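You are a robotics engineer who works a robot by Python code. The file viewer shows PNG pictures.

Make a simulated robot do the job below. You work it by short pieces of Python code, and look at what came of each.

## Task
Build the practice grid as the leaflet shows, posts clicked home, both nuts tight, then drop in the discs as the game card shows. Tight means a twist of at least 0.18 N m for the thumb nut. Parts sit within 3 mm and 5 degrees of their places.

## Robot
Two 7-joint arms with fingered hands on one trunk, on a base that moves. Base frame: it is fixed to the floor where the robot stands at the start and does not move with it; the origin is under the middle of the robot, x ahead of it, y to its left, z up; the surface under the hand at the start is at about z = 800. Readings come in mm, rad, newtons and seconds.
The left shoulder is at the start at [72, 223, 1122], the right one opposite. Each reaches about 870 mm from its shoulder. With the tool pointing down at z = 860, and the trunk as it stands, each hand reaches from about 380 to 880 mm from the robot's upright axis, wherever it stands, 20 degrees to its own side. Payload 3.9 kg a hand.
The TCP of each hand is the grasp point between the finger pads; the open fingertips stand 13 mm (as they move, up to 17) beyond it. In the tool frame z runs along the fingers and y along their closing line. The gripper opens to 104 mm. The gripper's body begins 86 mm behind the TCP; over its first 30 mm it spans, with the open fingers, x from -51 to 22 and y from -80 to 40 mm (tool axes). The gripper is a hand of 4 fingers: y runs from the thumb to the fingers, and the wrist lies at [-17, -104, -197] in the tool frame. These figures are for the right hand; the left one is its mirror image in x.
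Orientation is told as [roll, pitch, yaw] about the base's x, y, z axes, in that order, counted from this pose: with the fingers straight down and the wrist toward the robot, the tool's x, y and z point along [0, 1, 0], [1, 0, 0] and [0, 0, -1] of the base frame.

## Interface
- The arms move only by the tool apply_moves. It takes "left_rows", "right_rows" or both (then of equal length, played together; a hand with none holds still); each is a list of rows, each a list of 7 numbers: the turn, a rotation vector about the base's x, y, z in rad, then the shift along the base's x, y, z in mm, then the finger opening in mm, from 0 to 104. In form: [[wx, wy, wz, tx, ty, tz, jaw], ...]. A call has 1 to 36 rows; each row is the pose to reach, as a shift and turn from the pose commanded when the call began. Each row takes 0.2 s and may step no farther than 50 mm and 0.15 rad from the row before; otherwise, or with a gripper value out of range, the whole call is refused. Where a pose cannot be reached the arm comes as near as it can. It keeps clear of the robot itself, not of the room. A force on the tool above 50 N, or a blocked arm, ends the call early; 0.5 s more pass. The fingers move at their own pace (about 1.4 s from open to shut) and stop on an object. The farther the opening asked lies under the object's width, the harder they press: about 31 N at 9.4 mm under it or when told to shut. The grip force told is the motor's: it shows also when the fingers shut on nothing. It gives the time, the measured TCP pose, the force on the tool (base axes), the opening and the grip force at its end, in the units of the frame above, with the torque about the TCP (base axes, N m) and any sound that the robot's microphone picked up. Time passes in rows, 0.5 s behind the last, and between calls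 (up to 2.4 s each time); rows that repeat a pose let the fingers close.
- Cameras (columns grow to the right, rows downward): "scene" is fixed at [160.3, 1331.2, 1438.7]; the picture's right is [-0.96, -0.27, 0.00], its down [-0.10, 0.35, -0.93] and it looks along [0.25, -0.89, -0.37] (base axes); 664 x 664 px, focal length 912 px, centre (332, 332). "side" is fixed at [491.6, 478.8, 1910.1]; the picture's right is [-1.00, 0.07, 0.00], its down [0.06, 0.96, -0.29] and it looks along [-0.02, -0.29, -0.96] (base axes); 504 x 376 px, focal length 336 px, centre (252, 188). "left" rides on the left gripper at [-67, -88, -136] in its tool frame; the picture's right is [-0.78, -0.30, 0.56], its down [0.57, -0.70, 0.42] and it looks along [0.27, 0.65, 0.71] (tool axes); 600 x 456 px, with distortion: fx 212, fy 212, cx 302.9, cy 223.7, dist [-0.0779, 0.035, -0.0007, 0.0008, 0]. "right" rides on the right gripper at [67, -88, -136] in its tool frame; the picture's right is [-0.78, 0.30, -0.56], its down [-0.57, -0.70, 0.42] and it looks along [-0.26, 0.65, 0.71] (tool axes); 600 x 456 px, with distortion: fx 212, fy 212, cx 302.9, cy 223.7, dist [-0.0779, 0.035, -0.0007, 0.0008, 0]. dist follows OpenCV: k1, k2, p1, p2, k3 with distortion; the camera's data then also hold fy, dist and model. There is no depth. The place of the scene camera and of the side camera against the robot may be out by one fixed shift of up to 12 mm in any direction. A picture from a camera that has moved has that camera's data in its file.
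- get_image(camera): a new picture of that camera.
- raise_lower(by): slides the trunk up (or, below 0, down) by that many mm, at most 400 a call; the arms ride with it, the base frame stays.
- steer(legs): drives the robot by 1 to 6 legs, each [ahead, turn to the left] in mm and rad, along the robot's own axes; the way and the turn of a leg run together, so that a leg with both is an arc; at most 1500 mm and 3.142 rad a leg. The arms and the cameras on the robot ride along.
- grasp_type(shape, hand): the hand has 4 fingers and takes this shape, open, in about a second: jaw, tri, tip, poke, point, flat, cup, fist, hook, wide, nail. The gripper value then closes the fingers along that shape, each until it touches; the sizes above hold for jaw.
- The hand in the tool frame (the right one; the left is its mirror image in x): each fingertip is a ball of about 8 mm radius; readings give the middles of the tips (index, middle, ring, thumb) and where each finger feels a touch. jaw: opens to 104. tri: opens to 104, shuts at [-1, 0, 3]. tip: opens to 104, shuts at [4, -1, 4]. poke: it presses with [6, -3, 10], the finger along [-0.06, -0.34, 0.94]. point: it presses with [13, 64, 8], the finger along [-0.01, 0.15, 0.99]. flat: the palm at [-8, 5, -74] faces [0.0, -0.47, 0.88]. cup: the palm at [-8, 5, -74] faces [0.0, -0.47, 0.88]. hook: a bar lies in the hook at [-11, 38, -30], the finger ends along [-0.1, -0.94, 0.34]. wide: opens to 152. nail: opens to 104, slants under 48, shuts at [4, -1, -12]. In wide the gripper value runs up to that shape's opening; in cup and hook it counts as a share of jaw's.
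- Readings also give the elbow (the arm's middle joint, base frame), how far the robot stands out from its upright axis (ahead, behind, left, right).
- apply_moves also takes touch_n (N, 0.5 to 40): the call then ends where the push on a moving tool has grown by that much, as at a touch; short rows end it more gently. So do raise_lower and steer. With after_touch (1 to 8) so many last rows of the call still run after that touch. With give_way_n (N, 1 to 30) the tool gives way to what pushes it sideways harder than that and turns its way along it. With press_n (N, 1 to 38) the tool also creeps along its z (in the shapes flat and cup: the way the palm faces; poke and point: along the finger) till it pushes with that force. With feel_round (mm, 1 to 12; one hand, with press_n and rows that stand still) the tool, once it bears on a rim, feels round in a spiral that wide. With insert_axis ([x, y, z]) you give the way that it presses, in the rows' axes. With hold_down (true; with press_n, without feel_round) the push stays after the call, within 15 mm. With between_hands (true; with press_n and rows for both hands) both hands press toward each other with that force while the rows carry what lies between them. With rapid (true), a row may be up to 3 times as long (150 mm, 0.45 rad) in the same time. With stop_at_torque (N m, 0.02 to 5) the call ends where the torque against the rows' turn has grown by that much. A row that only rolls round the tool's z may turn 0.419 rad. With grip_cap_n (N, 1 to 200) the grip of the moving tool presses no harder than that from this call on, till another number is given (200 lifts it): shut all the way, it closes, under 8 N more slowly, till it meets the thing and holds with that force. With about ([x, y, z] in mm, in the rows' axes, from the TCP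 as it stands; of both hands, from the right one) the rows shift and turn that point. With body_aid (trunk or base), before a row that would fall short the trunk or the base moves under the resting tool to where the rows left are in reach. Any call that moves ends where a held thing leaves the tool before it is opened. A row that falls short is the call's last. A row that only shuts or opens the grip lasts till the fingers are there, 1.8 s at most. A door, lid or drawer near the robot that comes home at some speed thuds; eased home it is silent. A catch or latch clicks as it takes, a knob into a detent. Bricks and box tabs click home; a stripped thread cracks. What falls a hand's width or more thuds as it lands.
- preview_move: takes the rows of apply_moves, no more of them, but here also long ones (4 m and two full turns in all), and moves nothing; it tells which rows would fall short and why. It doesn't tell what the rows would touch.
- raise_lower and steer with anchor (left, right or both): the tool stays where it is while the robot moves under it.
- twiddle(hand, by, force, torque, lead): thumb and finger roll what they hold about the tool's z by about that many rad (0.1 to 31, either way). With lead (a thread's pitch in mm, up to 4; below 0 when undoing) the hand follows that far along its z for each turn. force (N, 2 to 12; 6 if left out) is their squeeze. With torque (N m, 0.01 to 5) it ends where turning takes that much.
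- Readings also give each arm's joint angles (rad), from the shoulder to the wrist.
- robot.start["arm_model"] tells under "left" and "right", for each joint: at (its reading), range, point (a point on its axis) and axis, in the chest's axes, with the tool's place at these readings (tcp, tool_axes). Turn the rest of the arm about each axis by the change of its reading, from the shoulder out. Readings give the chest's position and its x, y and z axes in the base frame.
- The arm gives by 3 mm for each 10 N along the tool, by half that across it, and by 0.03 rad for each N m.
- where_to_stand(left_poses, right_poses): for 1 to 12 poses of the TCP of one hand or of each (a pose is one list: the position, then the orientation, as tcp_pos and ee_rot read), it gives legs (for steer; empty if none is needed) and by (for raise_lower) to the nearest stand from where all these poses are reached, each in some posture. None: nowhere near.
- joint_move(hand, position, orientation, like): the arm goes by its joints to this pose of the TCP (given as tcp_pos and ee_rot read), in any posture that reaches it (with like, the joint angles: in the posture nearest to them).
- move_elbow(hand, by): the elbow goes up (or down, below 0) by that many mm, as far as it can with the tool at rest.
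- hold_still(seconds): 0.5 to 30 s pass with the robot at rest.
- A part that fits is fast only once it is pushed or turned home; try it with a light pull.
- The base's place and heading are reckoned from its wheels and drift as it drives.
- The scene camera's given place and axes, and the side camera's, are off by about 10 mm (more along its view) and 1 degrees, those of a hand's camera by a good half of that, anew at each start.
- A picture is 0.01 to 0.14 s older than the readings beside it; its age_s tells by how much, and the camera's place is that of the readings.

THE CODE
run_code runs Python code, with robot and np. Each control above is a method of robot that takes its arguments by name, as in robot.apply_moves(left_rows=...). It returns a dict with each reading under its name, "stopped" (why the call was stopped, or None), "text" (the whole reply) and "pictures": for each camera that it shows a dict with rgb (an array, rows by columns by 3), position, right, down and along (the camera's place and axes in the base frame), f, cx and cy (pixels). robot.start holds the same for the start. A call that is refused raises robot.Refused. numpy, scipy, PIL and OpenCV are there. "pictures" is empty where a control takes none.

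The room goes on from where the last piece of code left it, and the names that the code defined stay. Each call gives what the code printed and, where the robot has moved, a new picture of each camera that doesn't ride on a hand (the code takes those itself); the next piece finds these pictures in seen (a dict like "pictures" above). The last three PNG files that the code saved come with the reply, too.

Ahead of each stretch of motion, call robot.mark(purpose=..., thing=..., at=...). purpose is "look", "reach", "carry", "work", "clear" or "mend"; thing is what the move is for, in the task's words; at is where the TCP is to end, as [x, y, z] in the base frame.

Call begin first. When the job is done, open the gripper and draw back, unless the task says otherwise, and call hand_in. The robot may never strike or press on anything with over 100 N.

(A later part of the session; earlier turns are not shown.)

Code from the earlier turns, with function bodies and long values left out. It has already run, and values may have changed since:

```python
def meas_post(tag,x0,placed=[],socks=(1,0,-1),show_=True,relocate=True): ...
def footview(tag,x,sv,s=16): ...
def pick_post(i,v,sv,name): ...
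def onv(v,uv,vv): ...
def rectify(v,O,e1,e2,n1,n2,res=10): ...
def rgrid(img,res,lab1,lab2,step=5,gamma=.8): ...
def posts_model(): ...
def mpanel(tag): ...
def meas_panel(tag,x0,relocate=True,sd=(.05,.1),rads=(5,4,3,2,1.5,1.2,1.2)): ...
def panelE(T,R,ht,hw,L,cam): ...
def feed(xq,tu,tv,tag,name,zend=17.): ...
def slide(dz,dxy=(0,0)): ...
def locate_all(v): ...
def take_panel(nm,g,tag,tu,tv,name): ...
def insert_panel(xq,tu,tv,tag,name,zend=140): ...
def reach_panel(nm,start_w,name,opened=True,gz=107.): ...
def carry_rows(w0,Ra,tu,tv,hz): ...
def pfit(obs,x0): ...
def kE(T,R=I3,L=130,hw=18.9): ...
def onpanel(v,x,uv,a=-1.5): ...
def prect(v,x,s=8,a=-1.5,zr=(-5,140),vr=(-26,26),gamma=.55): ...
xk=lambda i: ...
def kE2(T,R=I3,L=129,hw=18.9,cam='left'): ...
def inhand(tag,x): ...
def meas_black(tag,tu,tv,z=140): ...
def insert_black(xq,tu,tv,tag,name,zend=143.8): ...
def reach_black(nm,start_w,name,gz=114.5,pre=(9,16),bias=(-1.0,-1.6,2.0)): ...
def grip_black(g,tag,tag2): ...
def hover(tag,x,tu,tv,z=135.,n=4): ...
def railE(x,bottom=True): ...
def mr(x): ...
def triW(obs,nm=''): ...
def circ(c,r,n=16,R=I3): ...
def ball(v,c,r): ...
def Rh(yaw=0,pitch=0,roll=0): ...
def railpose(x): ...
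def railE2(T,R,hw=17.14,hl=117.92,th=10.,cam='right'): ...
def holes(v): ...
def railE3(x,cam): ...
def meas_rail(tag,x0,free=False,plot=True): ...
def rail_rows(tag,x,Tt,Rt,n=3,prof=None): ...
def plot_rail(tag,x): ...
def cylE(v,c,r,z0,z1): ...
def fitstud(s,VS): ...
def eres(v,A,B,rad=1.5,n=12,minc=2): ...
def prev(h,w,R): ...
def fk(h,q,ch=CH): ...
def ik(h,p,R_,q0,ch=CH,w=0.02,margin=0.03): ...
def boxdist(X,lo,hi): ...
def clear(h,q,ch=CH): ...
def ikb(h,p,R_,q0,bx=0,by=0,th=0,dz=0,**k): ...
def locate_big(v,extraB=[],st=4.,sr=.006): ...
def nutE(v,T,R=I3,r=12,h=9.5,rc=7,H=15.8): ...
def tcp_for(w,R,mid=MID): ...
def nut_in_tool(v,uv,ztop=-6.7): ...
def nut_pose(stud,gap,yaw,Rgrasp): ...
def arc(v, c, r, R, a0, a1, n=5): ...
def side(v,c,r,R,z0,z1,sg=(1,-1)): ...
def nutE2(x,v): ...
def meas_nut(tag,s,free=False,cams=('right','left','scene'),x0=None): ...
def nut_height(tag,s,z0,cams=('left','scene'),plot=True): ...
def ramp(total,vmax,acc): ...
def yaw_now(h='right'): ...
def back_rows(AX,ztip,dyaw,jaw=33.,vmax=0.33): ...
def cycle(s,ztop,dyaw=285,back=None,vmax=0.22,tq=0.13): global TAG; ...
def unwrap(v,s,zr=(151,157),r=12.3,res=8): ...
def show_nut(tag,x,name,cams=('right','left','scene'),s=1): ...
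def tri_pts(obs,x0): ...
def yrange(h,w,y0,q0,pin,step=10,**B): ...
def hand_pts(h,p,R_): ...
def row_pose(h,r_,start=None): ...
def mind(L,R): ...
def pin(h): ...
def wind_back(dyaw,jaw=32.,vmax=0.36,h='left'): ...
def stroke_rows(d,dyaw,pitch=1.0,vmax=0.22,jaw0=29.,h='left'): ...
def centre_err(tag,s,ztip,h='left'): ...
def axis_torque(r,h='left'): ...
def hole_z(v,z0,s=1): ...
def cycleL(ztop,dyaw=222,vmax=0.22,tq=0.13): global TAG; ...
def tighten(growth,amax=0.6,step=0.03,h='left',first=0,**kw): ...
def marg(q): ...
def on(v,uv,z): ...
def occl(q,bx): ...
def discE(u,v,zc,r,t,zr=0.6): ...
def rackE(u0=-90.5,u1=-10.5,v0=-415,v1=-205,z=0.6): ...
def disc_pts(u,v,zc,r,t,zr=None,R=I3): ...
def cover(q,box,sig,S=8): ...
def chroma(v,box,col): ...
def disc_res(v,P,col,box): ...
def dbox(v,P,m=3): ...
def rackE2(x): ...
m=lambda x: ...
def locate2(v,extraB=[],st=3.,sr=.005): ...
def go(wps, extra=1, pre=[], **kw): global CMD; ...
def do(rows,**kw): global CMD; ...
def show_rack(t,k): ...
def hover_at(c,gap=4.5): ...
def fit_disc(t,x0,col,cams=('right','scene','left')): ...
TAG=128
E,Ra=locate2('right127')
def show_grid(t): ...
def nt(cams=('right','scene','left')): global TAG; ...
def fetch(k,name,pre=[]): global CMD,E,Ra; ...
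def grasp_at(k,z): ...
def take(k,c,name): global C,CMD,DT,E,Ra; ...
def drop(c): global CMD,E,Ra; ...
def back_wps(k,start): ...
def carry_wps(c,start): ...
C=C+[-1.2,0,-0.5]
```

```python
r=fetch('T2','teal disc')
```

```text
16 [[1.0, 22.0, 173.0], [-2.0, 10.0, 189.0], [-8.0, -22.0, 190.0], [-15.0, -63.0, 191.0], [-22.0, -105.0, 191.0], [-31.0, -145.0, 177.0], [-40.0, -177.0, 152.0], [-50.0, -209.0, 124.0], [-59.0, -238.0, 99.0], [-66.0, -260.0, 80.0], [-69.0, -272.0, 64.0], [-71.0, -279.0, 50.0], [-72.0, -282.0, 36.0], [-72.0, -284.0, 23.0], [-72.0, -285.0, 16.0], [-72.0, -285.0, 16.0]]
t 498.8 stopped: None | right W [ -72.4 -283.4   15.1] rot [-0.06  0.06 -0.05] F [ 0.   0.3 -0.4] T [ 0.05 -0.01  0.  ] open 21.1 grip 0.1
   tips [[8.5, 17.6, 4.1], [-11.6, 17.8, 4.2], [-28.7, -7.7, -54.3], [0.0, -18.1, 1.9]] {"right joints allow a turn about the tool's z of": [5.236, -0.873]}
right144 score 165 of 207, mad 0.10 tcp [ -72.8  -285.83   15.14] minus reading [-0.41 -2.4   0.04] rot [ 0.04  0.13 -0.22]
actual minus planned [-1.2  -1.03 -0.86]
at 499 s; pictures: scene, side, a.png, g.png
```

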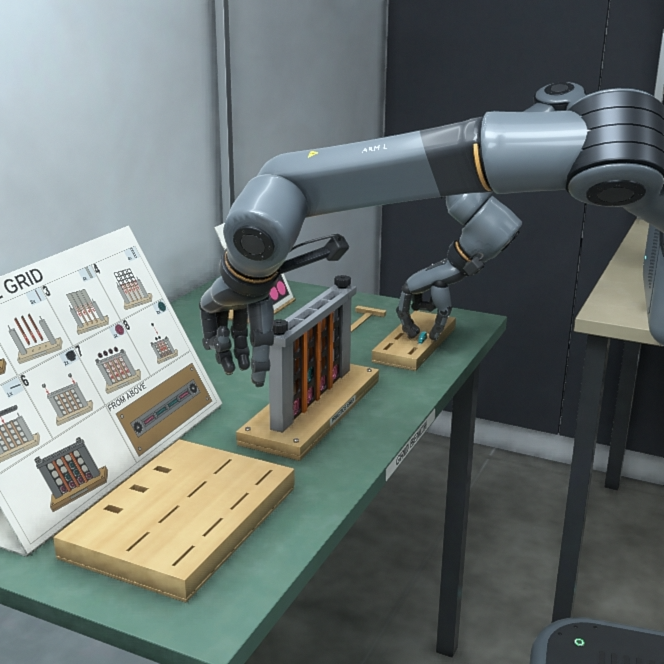

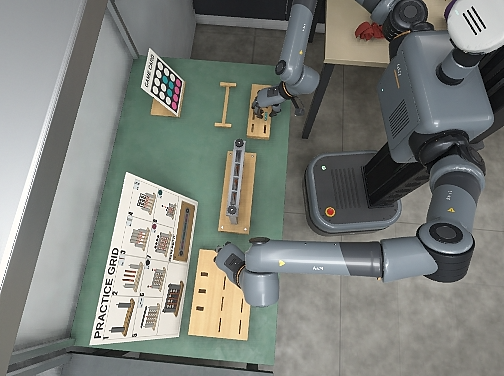

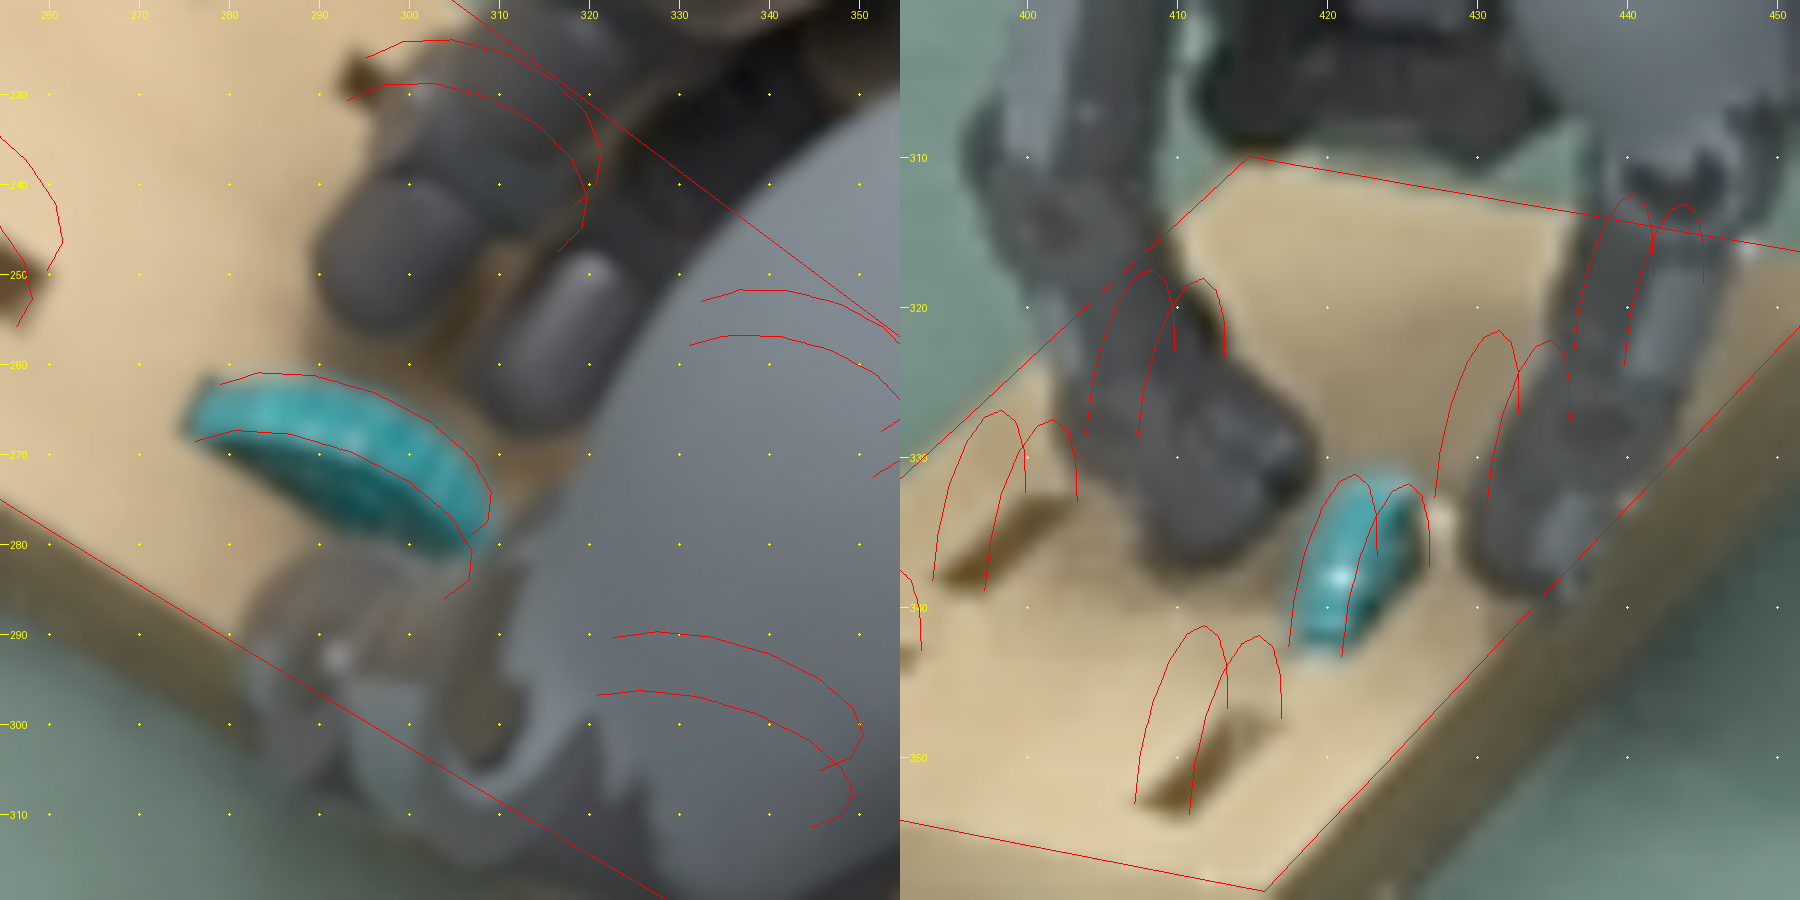

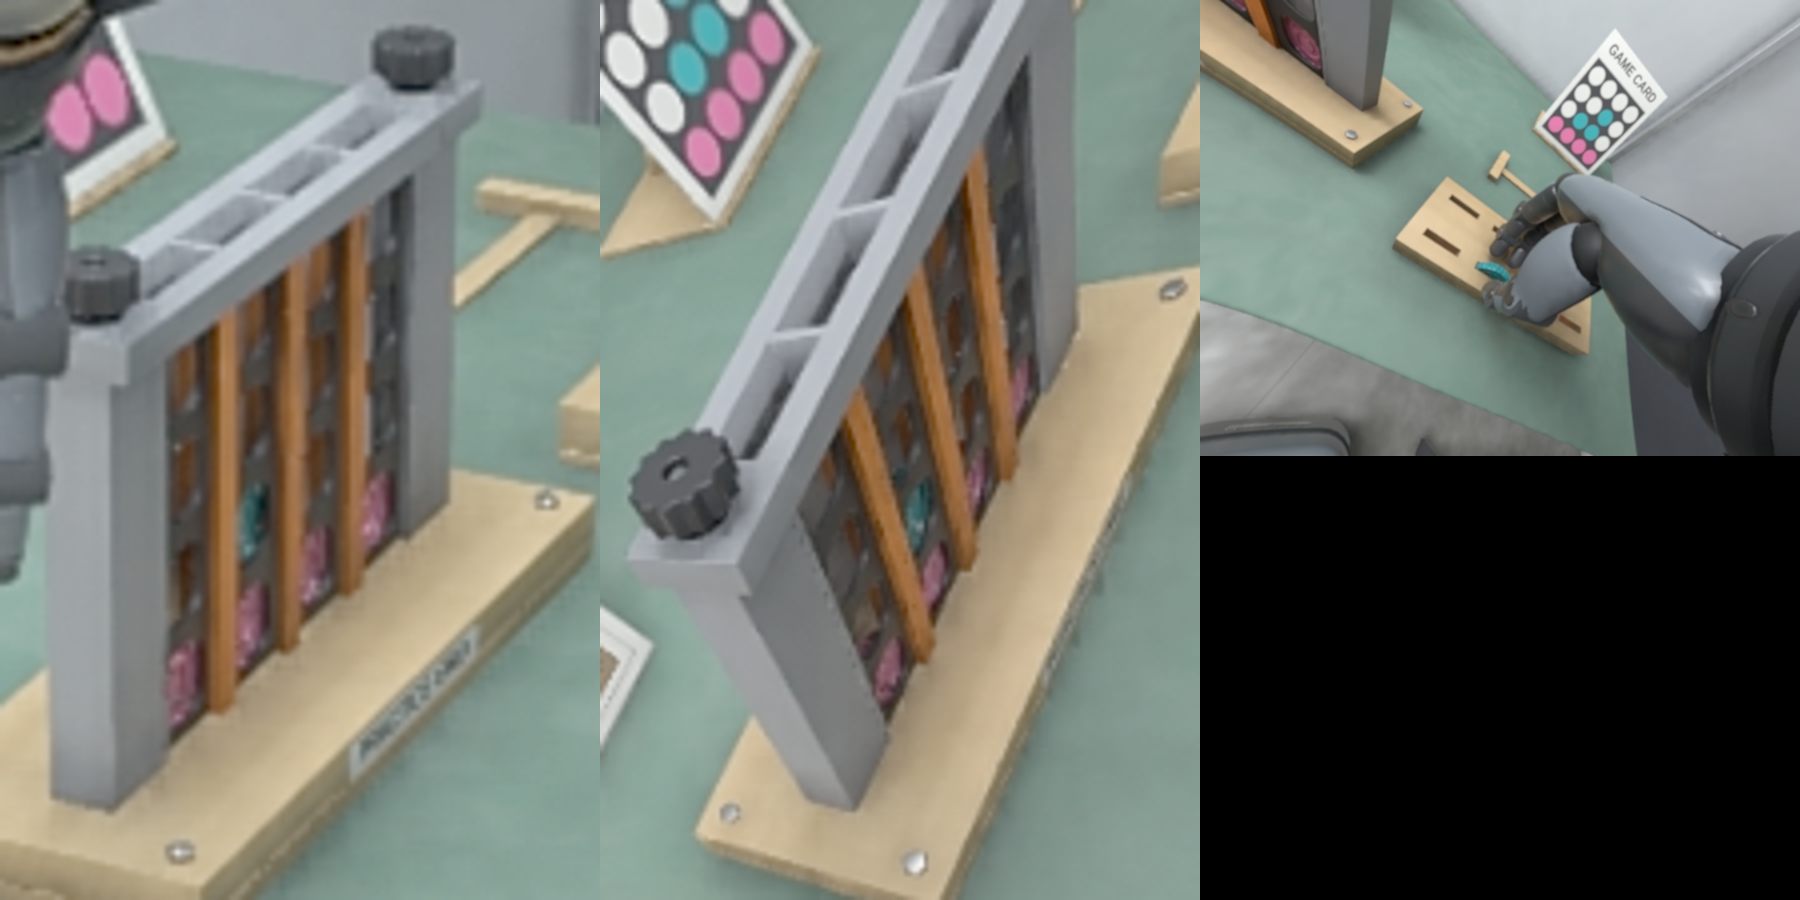

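```python
r=take('T2',2,'teal disc')
```

```text
settle [ 0.08  0.67 -2.54]
t 500.1 stopped: None | right W [ -71.  -282.1   13.6] rot [-0.06 -0.06 -0.16] F [ 1.7 -0.1  0.2] T [ 0.    0.   -0.02] open 4.9 grip 8.2
   tips [[6.8, 8.5, 3.1], [-10.6, 9.2, 4.5], [-28.7, -7.7, -54.3], [0.5, -12.6, 2.8]] {'right_touch': [[7.8, 3.3, 4.8], [-11.2, 2.2, 3.9], None, [1.9, -9.8, 7.8]], "right joints allow a turn about the tool's z of": [5.236, -0.873]}
right145 score 160 of 207, mad 0.11 tcp [ -72.24 -284.7    12.82] minus reading [-1.24 -2.62 -0.78] rot [ 0.07  0.06 -0.27]
actual minus planned [ 0.06  0.1  -0.08]
disc in tool [-1.42  0.08 12.82]
16 [[-72.0, -285.0, 23.0], [-72.0, -285.0, 34.0], [-72.0, -283.0, 48.0], [-72.0, -277.0, 74.0], [-67.0, -253.0, 102.0], [-60.0, -222.0, 127.0], [-54.0, -190.0, 152.0], [-47.0, -158.0, 176.0], [-37.0, -123.0, 192.0], [-25.0, -89.0, 197.0], [-15.0, -62.0, 198.0], [-8.0, -43.0, 196.0], [-4.0, -32.0, 190.0], [-1.0, -24.0, 182.0], [-0.0, -20.0, 176.0], [-0.0, -20.0, 176.0]]
t 503.6 stopped: None | right W [ -0.3 -19.4 177.7] rot [-0.11  0.06 -0.05] F [ 0.5 -0.4  0. ] T [-0.02 -0.02  0.02] open 2.5 grip 7.7
   tips [[6.8, 7.2, 4.1], [-10.1, 7.1, 3.0], [-29.8, -4.2, -65.3], [-1.1, -11.4, 2.3]] {'right_touch': [[7.0, 1.7, 4.5], [-11.4, 1.7, 4.3], None, [-0.1, -4.9, 3.0]], "right joints allow a turn about the tool's z of": [1.047, -1.047]}
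right146 score 267 of 360, mad 0.13 tcp [  0.19 -20.02 176.54] minus reading [ 0.47 -0.63 -1.16] rot [ 0.03  0.06 -0.19]
actual minus planned [0.57 0.44 0.11]
disc centre [  0.25 -21.43 163.71] slot -21.879722836552087
at 504 s; pictures: scene, side, a.png
```

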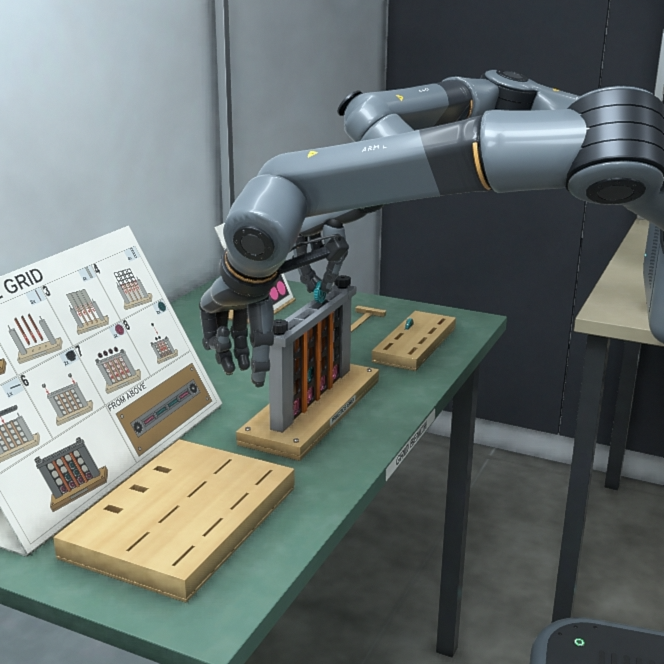

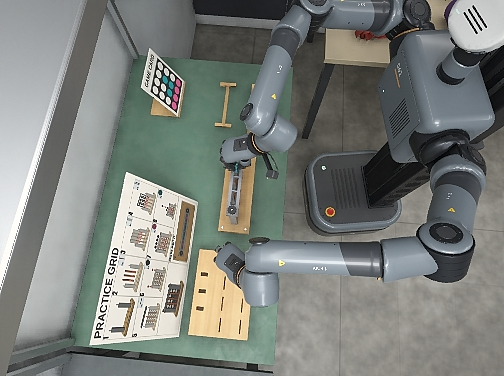

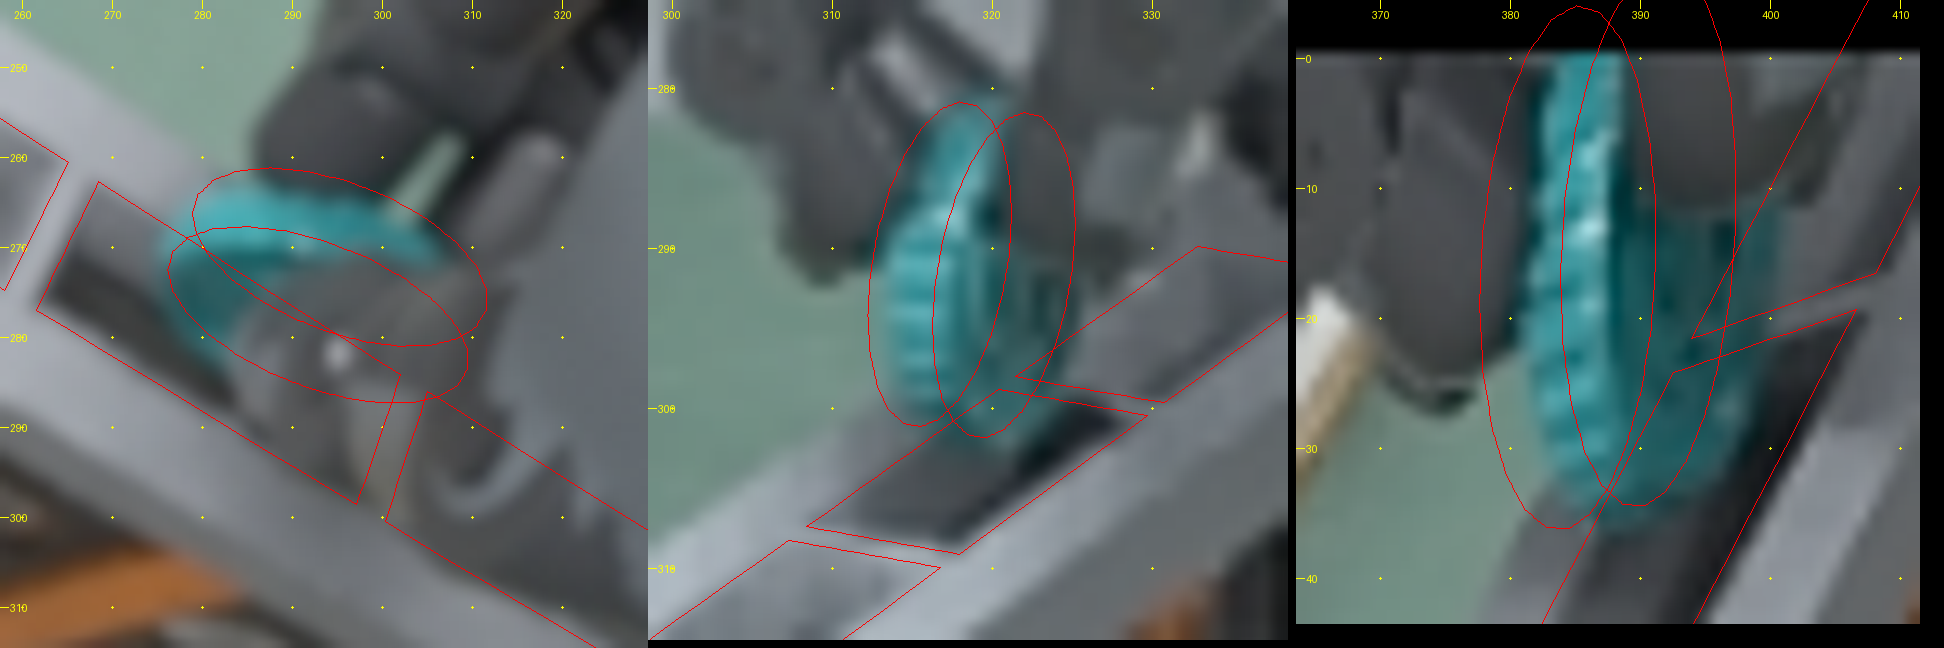

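```python
C=C+[-1.5,0.2,-0.3]
ok=drop(2); print(ok)
if ok: show_grid(str(TAG-1))
```

```text
lower [  1.12  -0.52 -15.9 ]
t 505.8 stopped: None | right W [  0.5 -18.2 160.9] rot [-0.06  0.06 -0.05] F [ 0.1 -0.2  0.7] T [-0.    0.03 -0.01] open 19.3 grip 0.1
   tips [[8.2, 18.3, 3.2], [-10.2, 17.9, 4.0], [-29.6, -6.6, -54.9], [0.0, -18.2, 3.4]] {"right joints allow a turn about the tool's z of": [1.047, -1.047]}
right147 score 268 of 351, mad 0.13 tcp [  1.04 -19.22 161.36] minus reading [ 0.5  -0.99  0.46] rot [ 0.06  0.09 -0.17]
actual minus planned [-0.1   1.45  0.76] heard None
None
at 506 s; pictures: scene, side, g.png
```

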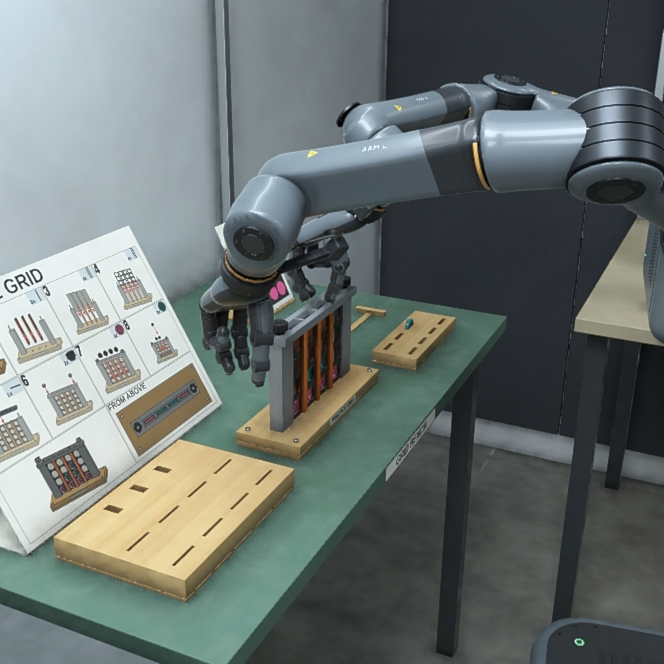

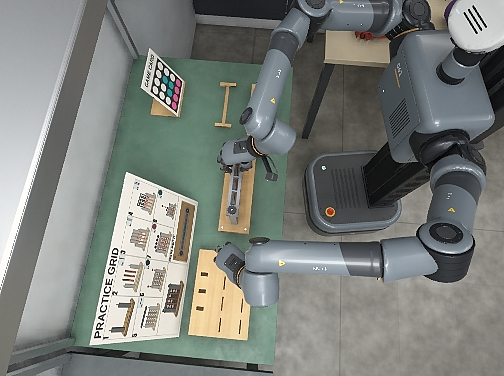

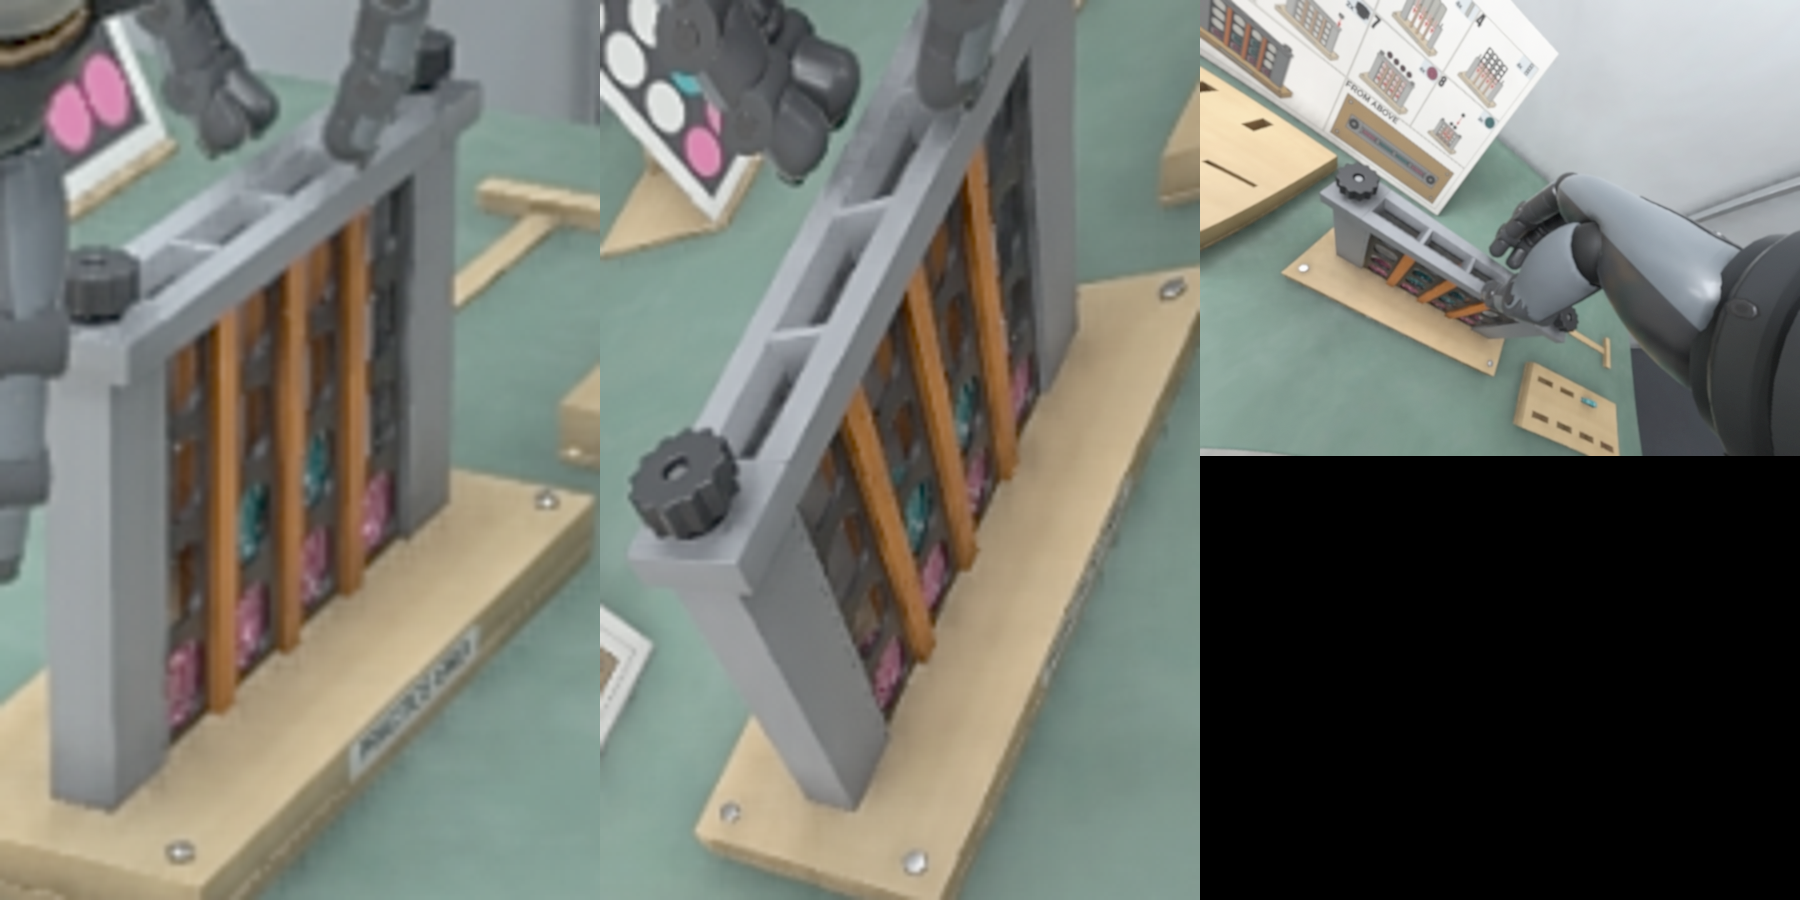

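```python
r=fetch('T3','teal disc')
```

```text
16 [[0.0, -21.0, 173.0], [-3.0, -31.0, 189.0], [-10.0, -62.0, 190.0], [-19.0, -103.0, 191.0], [-25.0, -143.0, 181.0], [-26.0, -179.0, 160.0], [-27.0, -215.0, 137.0], [-27.0, -250.0, 114.0], [-27.0, -283.0, 94.0], [-27.0, -307.0, 77.0], [-28.0, -322.0, 63.0], [-28.0, -328.0, 50.0], [-28.0, -332.0, 36.0], [-28.0, -334.0, 22.0], [-28.0, -335.0, 16.0], [-28.0, -335.0, 16.0]]
t 509.2 stopped: None | right W [ -28.5 -332.2   16.1] rot [-0.06  0.06 -0.16] F [ 0.3 -0.6  0. ] T [-0.   -0.03 -0.02] open 19.4 grip 0.1
   tips [[8.2, 18.3, 3.2], [-10.2, 17.9, 4.0], [-30.3, -7.3, -53.5], [0.0, -18.2, 3.4]] {"right joints allow a turn about the tool's z of": [5.236, -0.698]}
right148 score 141 of 165, mad 0.09 tcp [ -28.63 -334.09   16.33] minus reading [-0.1  -1.87  0.23] rot [-0.02  0.1  -0.29]
actual minus planned [-1.03  0.71  0.33]
at 509 s; pictures: scene, side, a.png, g.png
```

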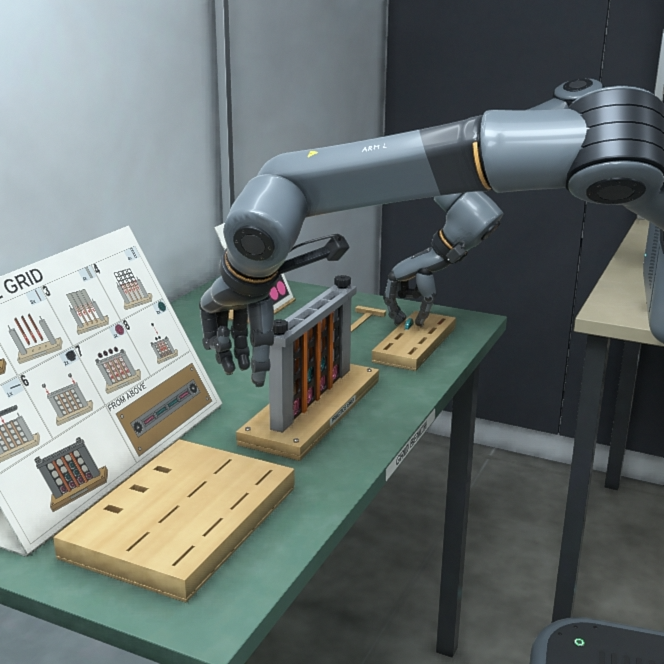

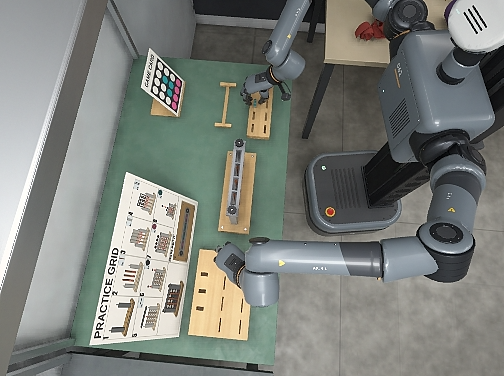

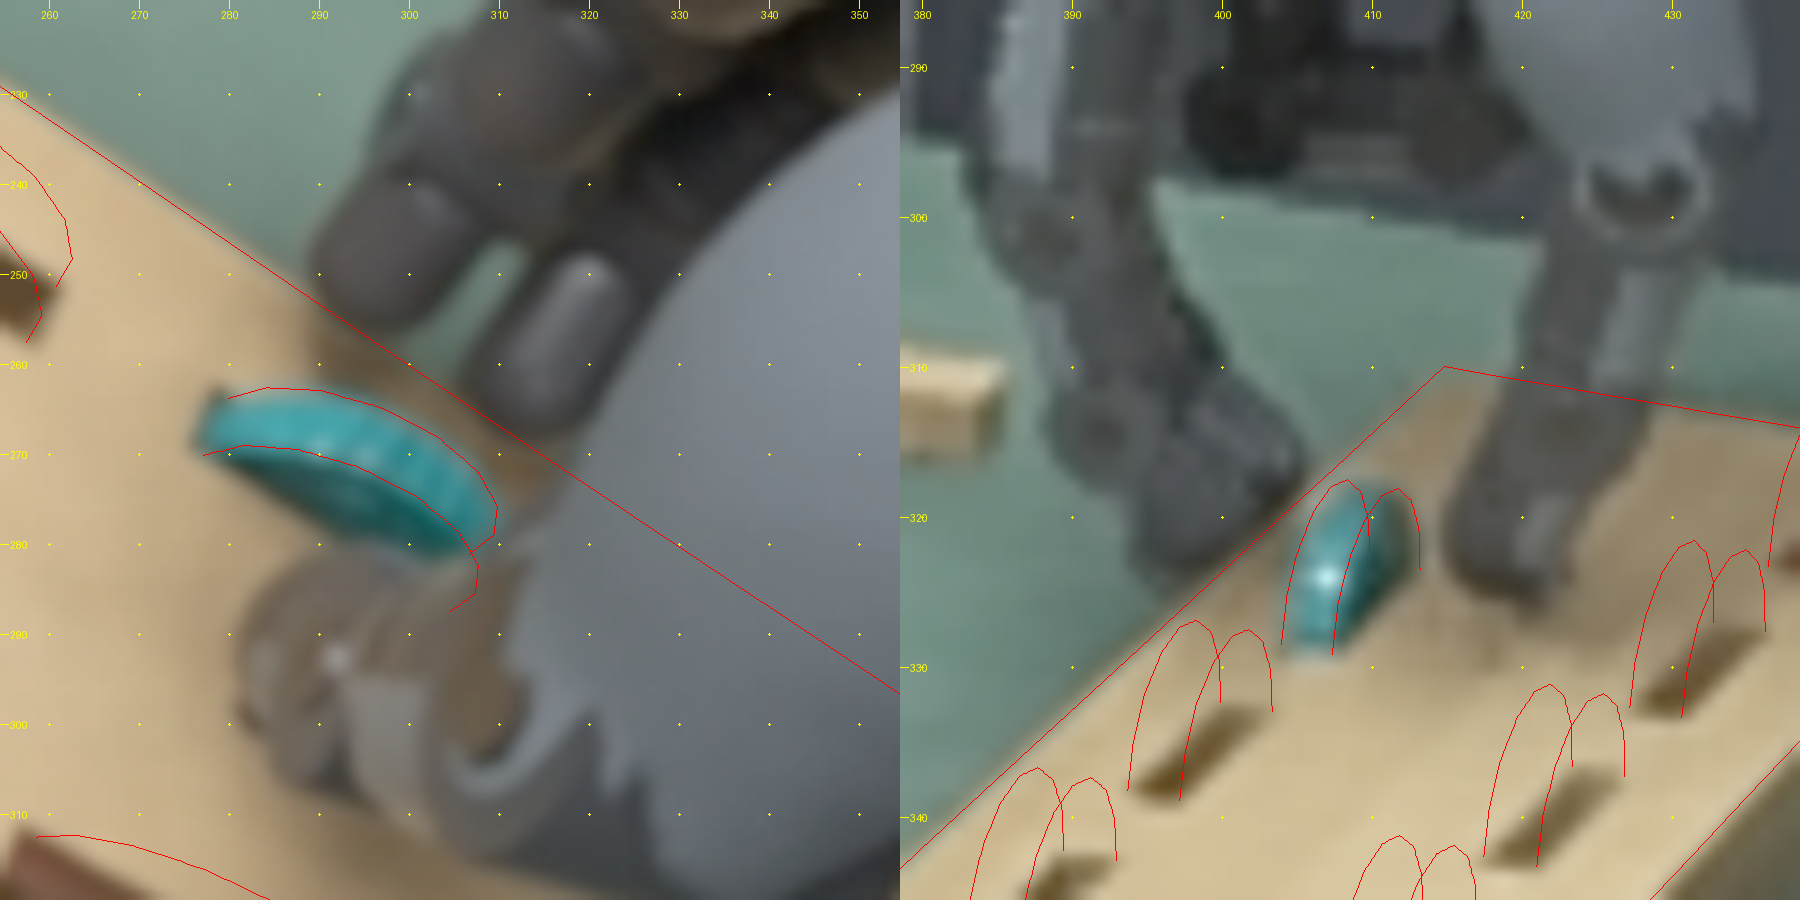

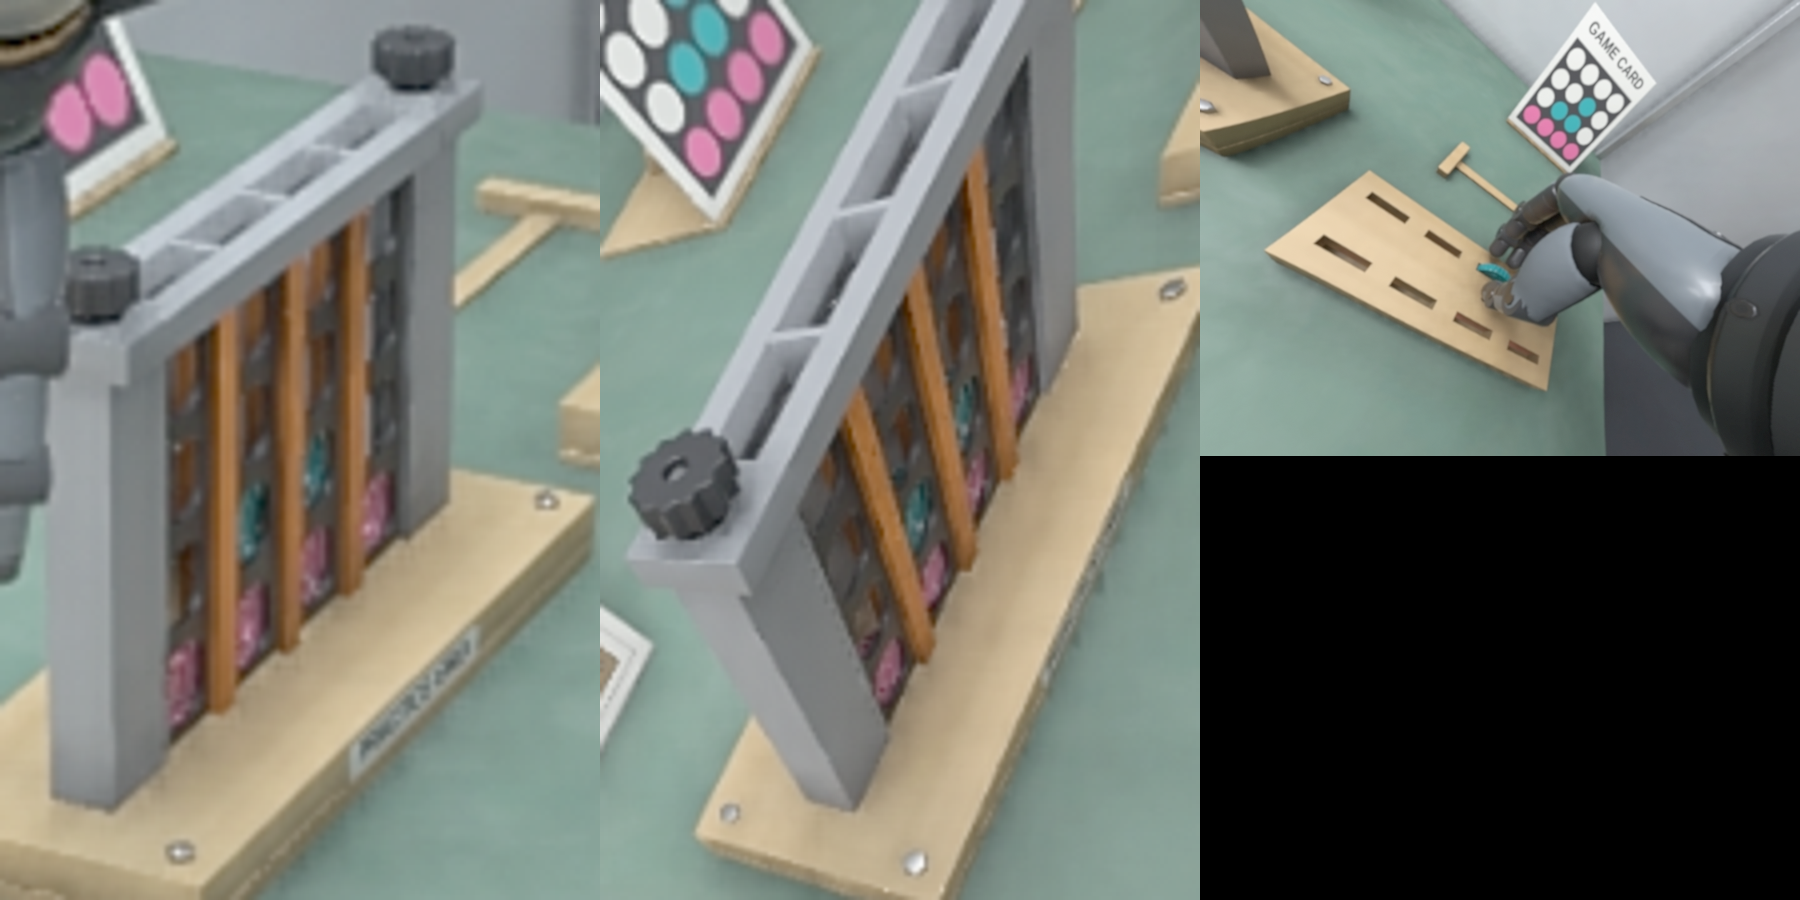

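```python
E=E-[0,0,0.4]
r=take('T3',2,'teal disc')
```

```text
settle [-0.03 -0.46 -3.05]
t 511.1 stopped: None | right W [ -28.  -332.    14.5] rot [ 0.06 -0.17 -0.05] F [2.4 0.9 3.1] T [ 0.02 -0.03 -0.01] open 2.3 grip 8.0
   tips [[6.4, 7.8, 3.5], [-11.3, 8.5, 4.4], [-29.4, -6.6, -58.9], [-0.1, -10.0, 2.8]] {'right_touch': [[9.4, 4.6, 7.8], [-10.7, 1.6, 3.1], None, [-0.4, -3.6, 1.6]], "right joints allow a turn about the tool's z of": [5.236, -0.698]}
right149 score 136 of 156, mad 0.08 tcp [ -28.09 -335.56   13.3 ] minus reading [-0.13 -3.55 -1.2 ] rot [ 0.07  0.02 -0.27]
actual minus planned [ 0.21 -0.76  0.4 ]
disc in tool [-0.55 -0.   13.3 ]
16 [[-28.0, -335.0, 24.0], [-28.0, -335.0, 35.0], [-28.0, -333.0, 52.0], [-29.0, -323.0, 81.0], [-31.0, -290.0, 105.0], [-34.0, -252.0, 127.0], [-36.0, -214.0, 149.0], [-39.0, -177.0, 171.0], [-37.0, -138.0, 189.0], [-28.0, -100.0, 197.0], [-17.0, -69.0, 198.0], [-9.0, -46.0, 197.0], [-4.0, -34.0, 192.0], [-1.0, -25.0, 183.0], [-0.0, -21.0, 177.0], [-0.0, -21.0, 177.0]]
t 514.6 stopped: None | right W [ -1.  -18.  177.3] rot [-0.06  0.06  0.01] F [-0.7  0.4  0. ] T [0.02 0.01 0.03] open 2.0 grip 8.3
   tips [[7.3, 7.0, 3.7], [-11.3, 8.5, 4.4], [-30.0, -4.7, -65.5], [0.7, -10.1, 3.3]] {'right_touch': [[7.7, 2.9, 3.7], [-12.0, 1.8, 3.7], None, [-0.3, -5.7, 2.2]], "right joints allow a turn about the tool's z of": [1.047, -1.047]}
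right150 score 264 of 347, mad 0.12 tcp [ -0.3  -20.07 177.11] minus reading [ 0.72 -2.08 -0.19] rot [-0.01  0.08 -0.2 ]
actual minus planned [-0.01  1.25  0.22]
disc centre [ -0.33 -20.63 163.82] slot -21.879722836552087
at 515 s; pictures: scene, side, a.png
```

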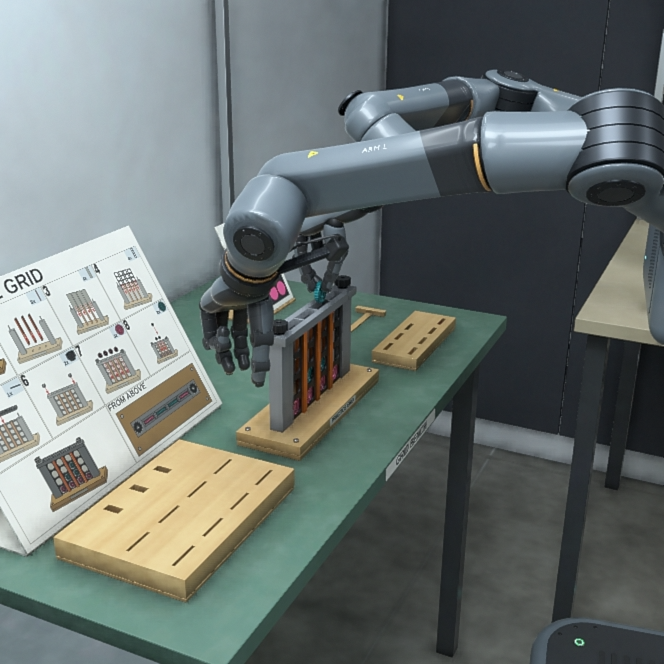

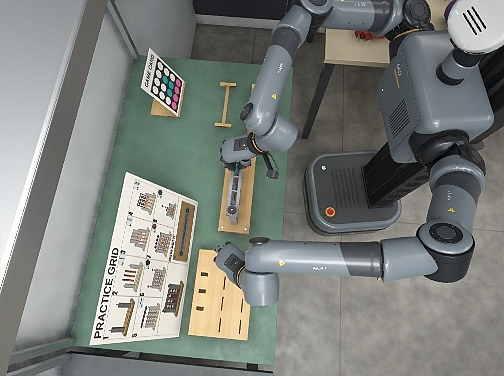

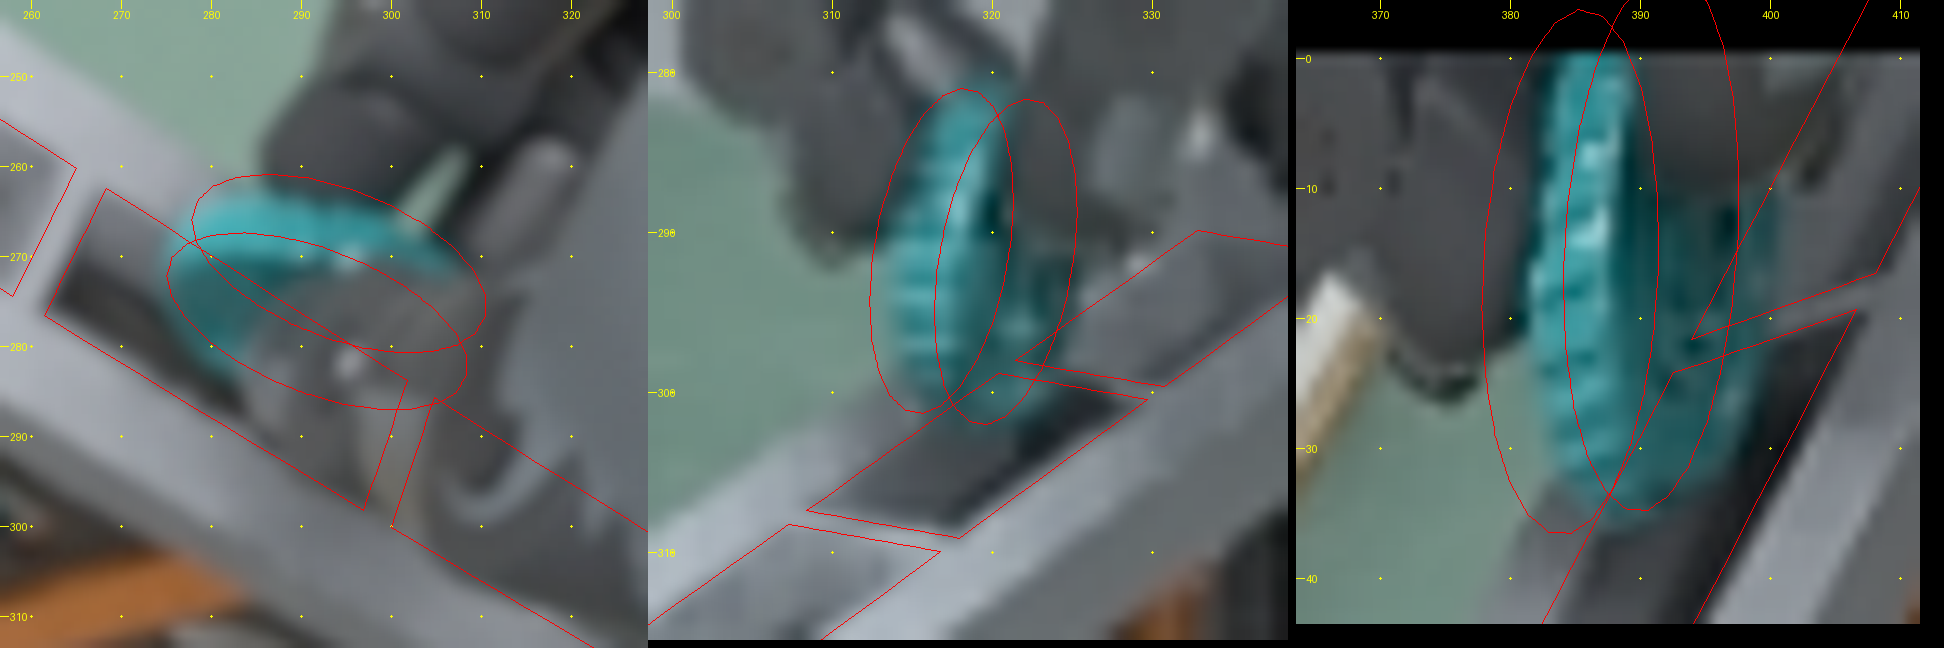

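```python
C=C+[-1.7,0,0]
ok=drop(2); print(ok)
if ok: show_grid(str(TAG-1))
```

```text
lower [  1.72  -0.87 -16.45]
t 517.1 stopped: None | right W [  1.  -20.4 161.9] rot [0.   0.06 0.01] F [-0.4  0.2  0. ] T [-0.02 -0.01  0.02] open 20.2 grip 0.1
   tips [[7.7, 18.3, 3.0], [-11.0, 17.8, 4.1], [-29.7, -6.4, -54.2], [-1.3, -19.7, 2.6]] {"right joints allow a turn about the tool's z of": [1.047, -1.047]}
right151 score 269 of 352, mad 0.13 tcp [  0.92 -21.82 160.97] minus reading [-0.08 -1.43 -0.93] rot [ 0.06  0.08 -0.18]
actual minus planned [-0.51 -0.5   0.37] heard None
None
at 517 s; pictures: scene, side, g.png
```

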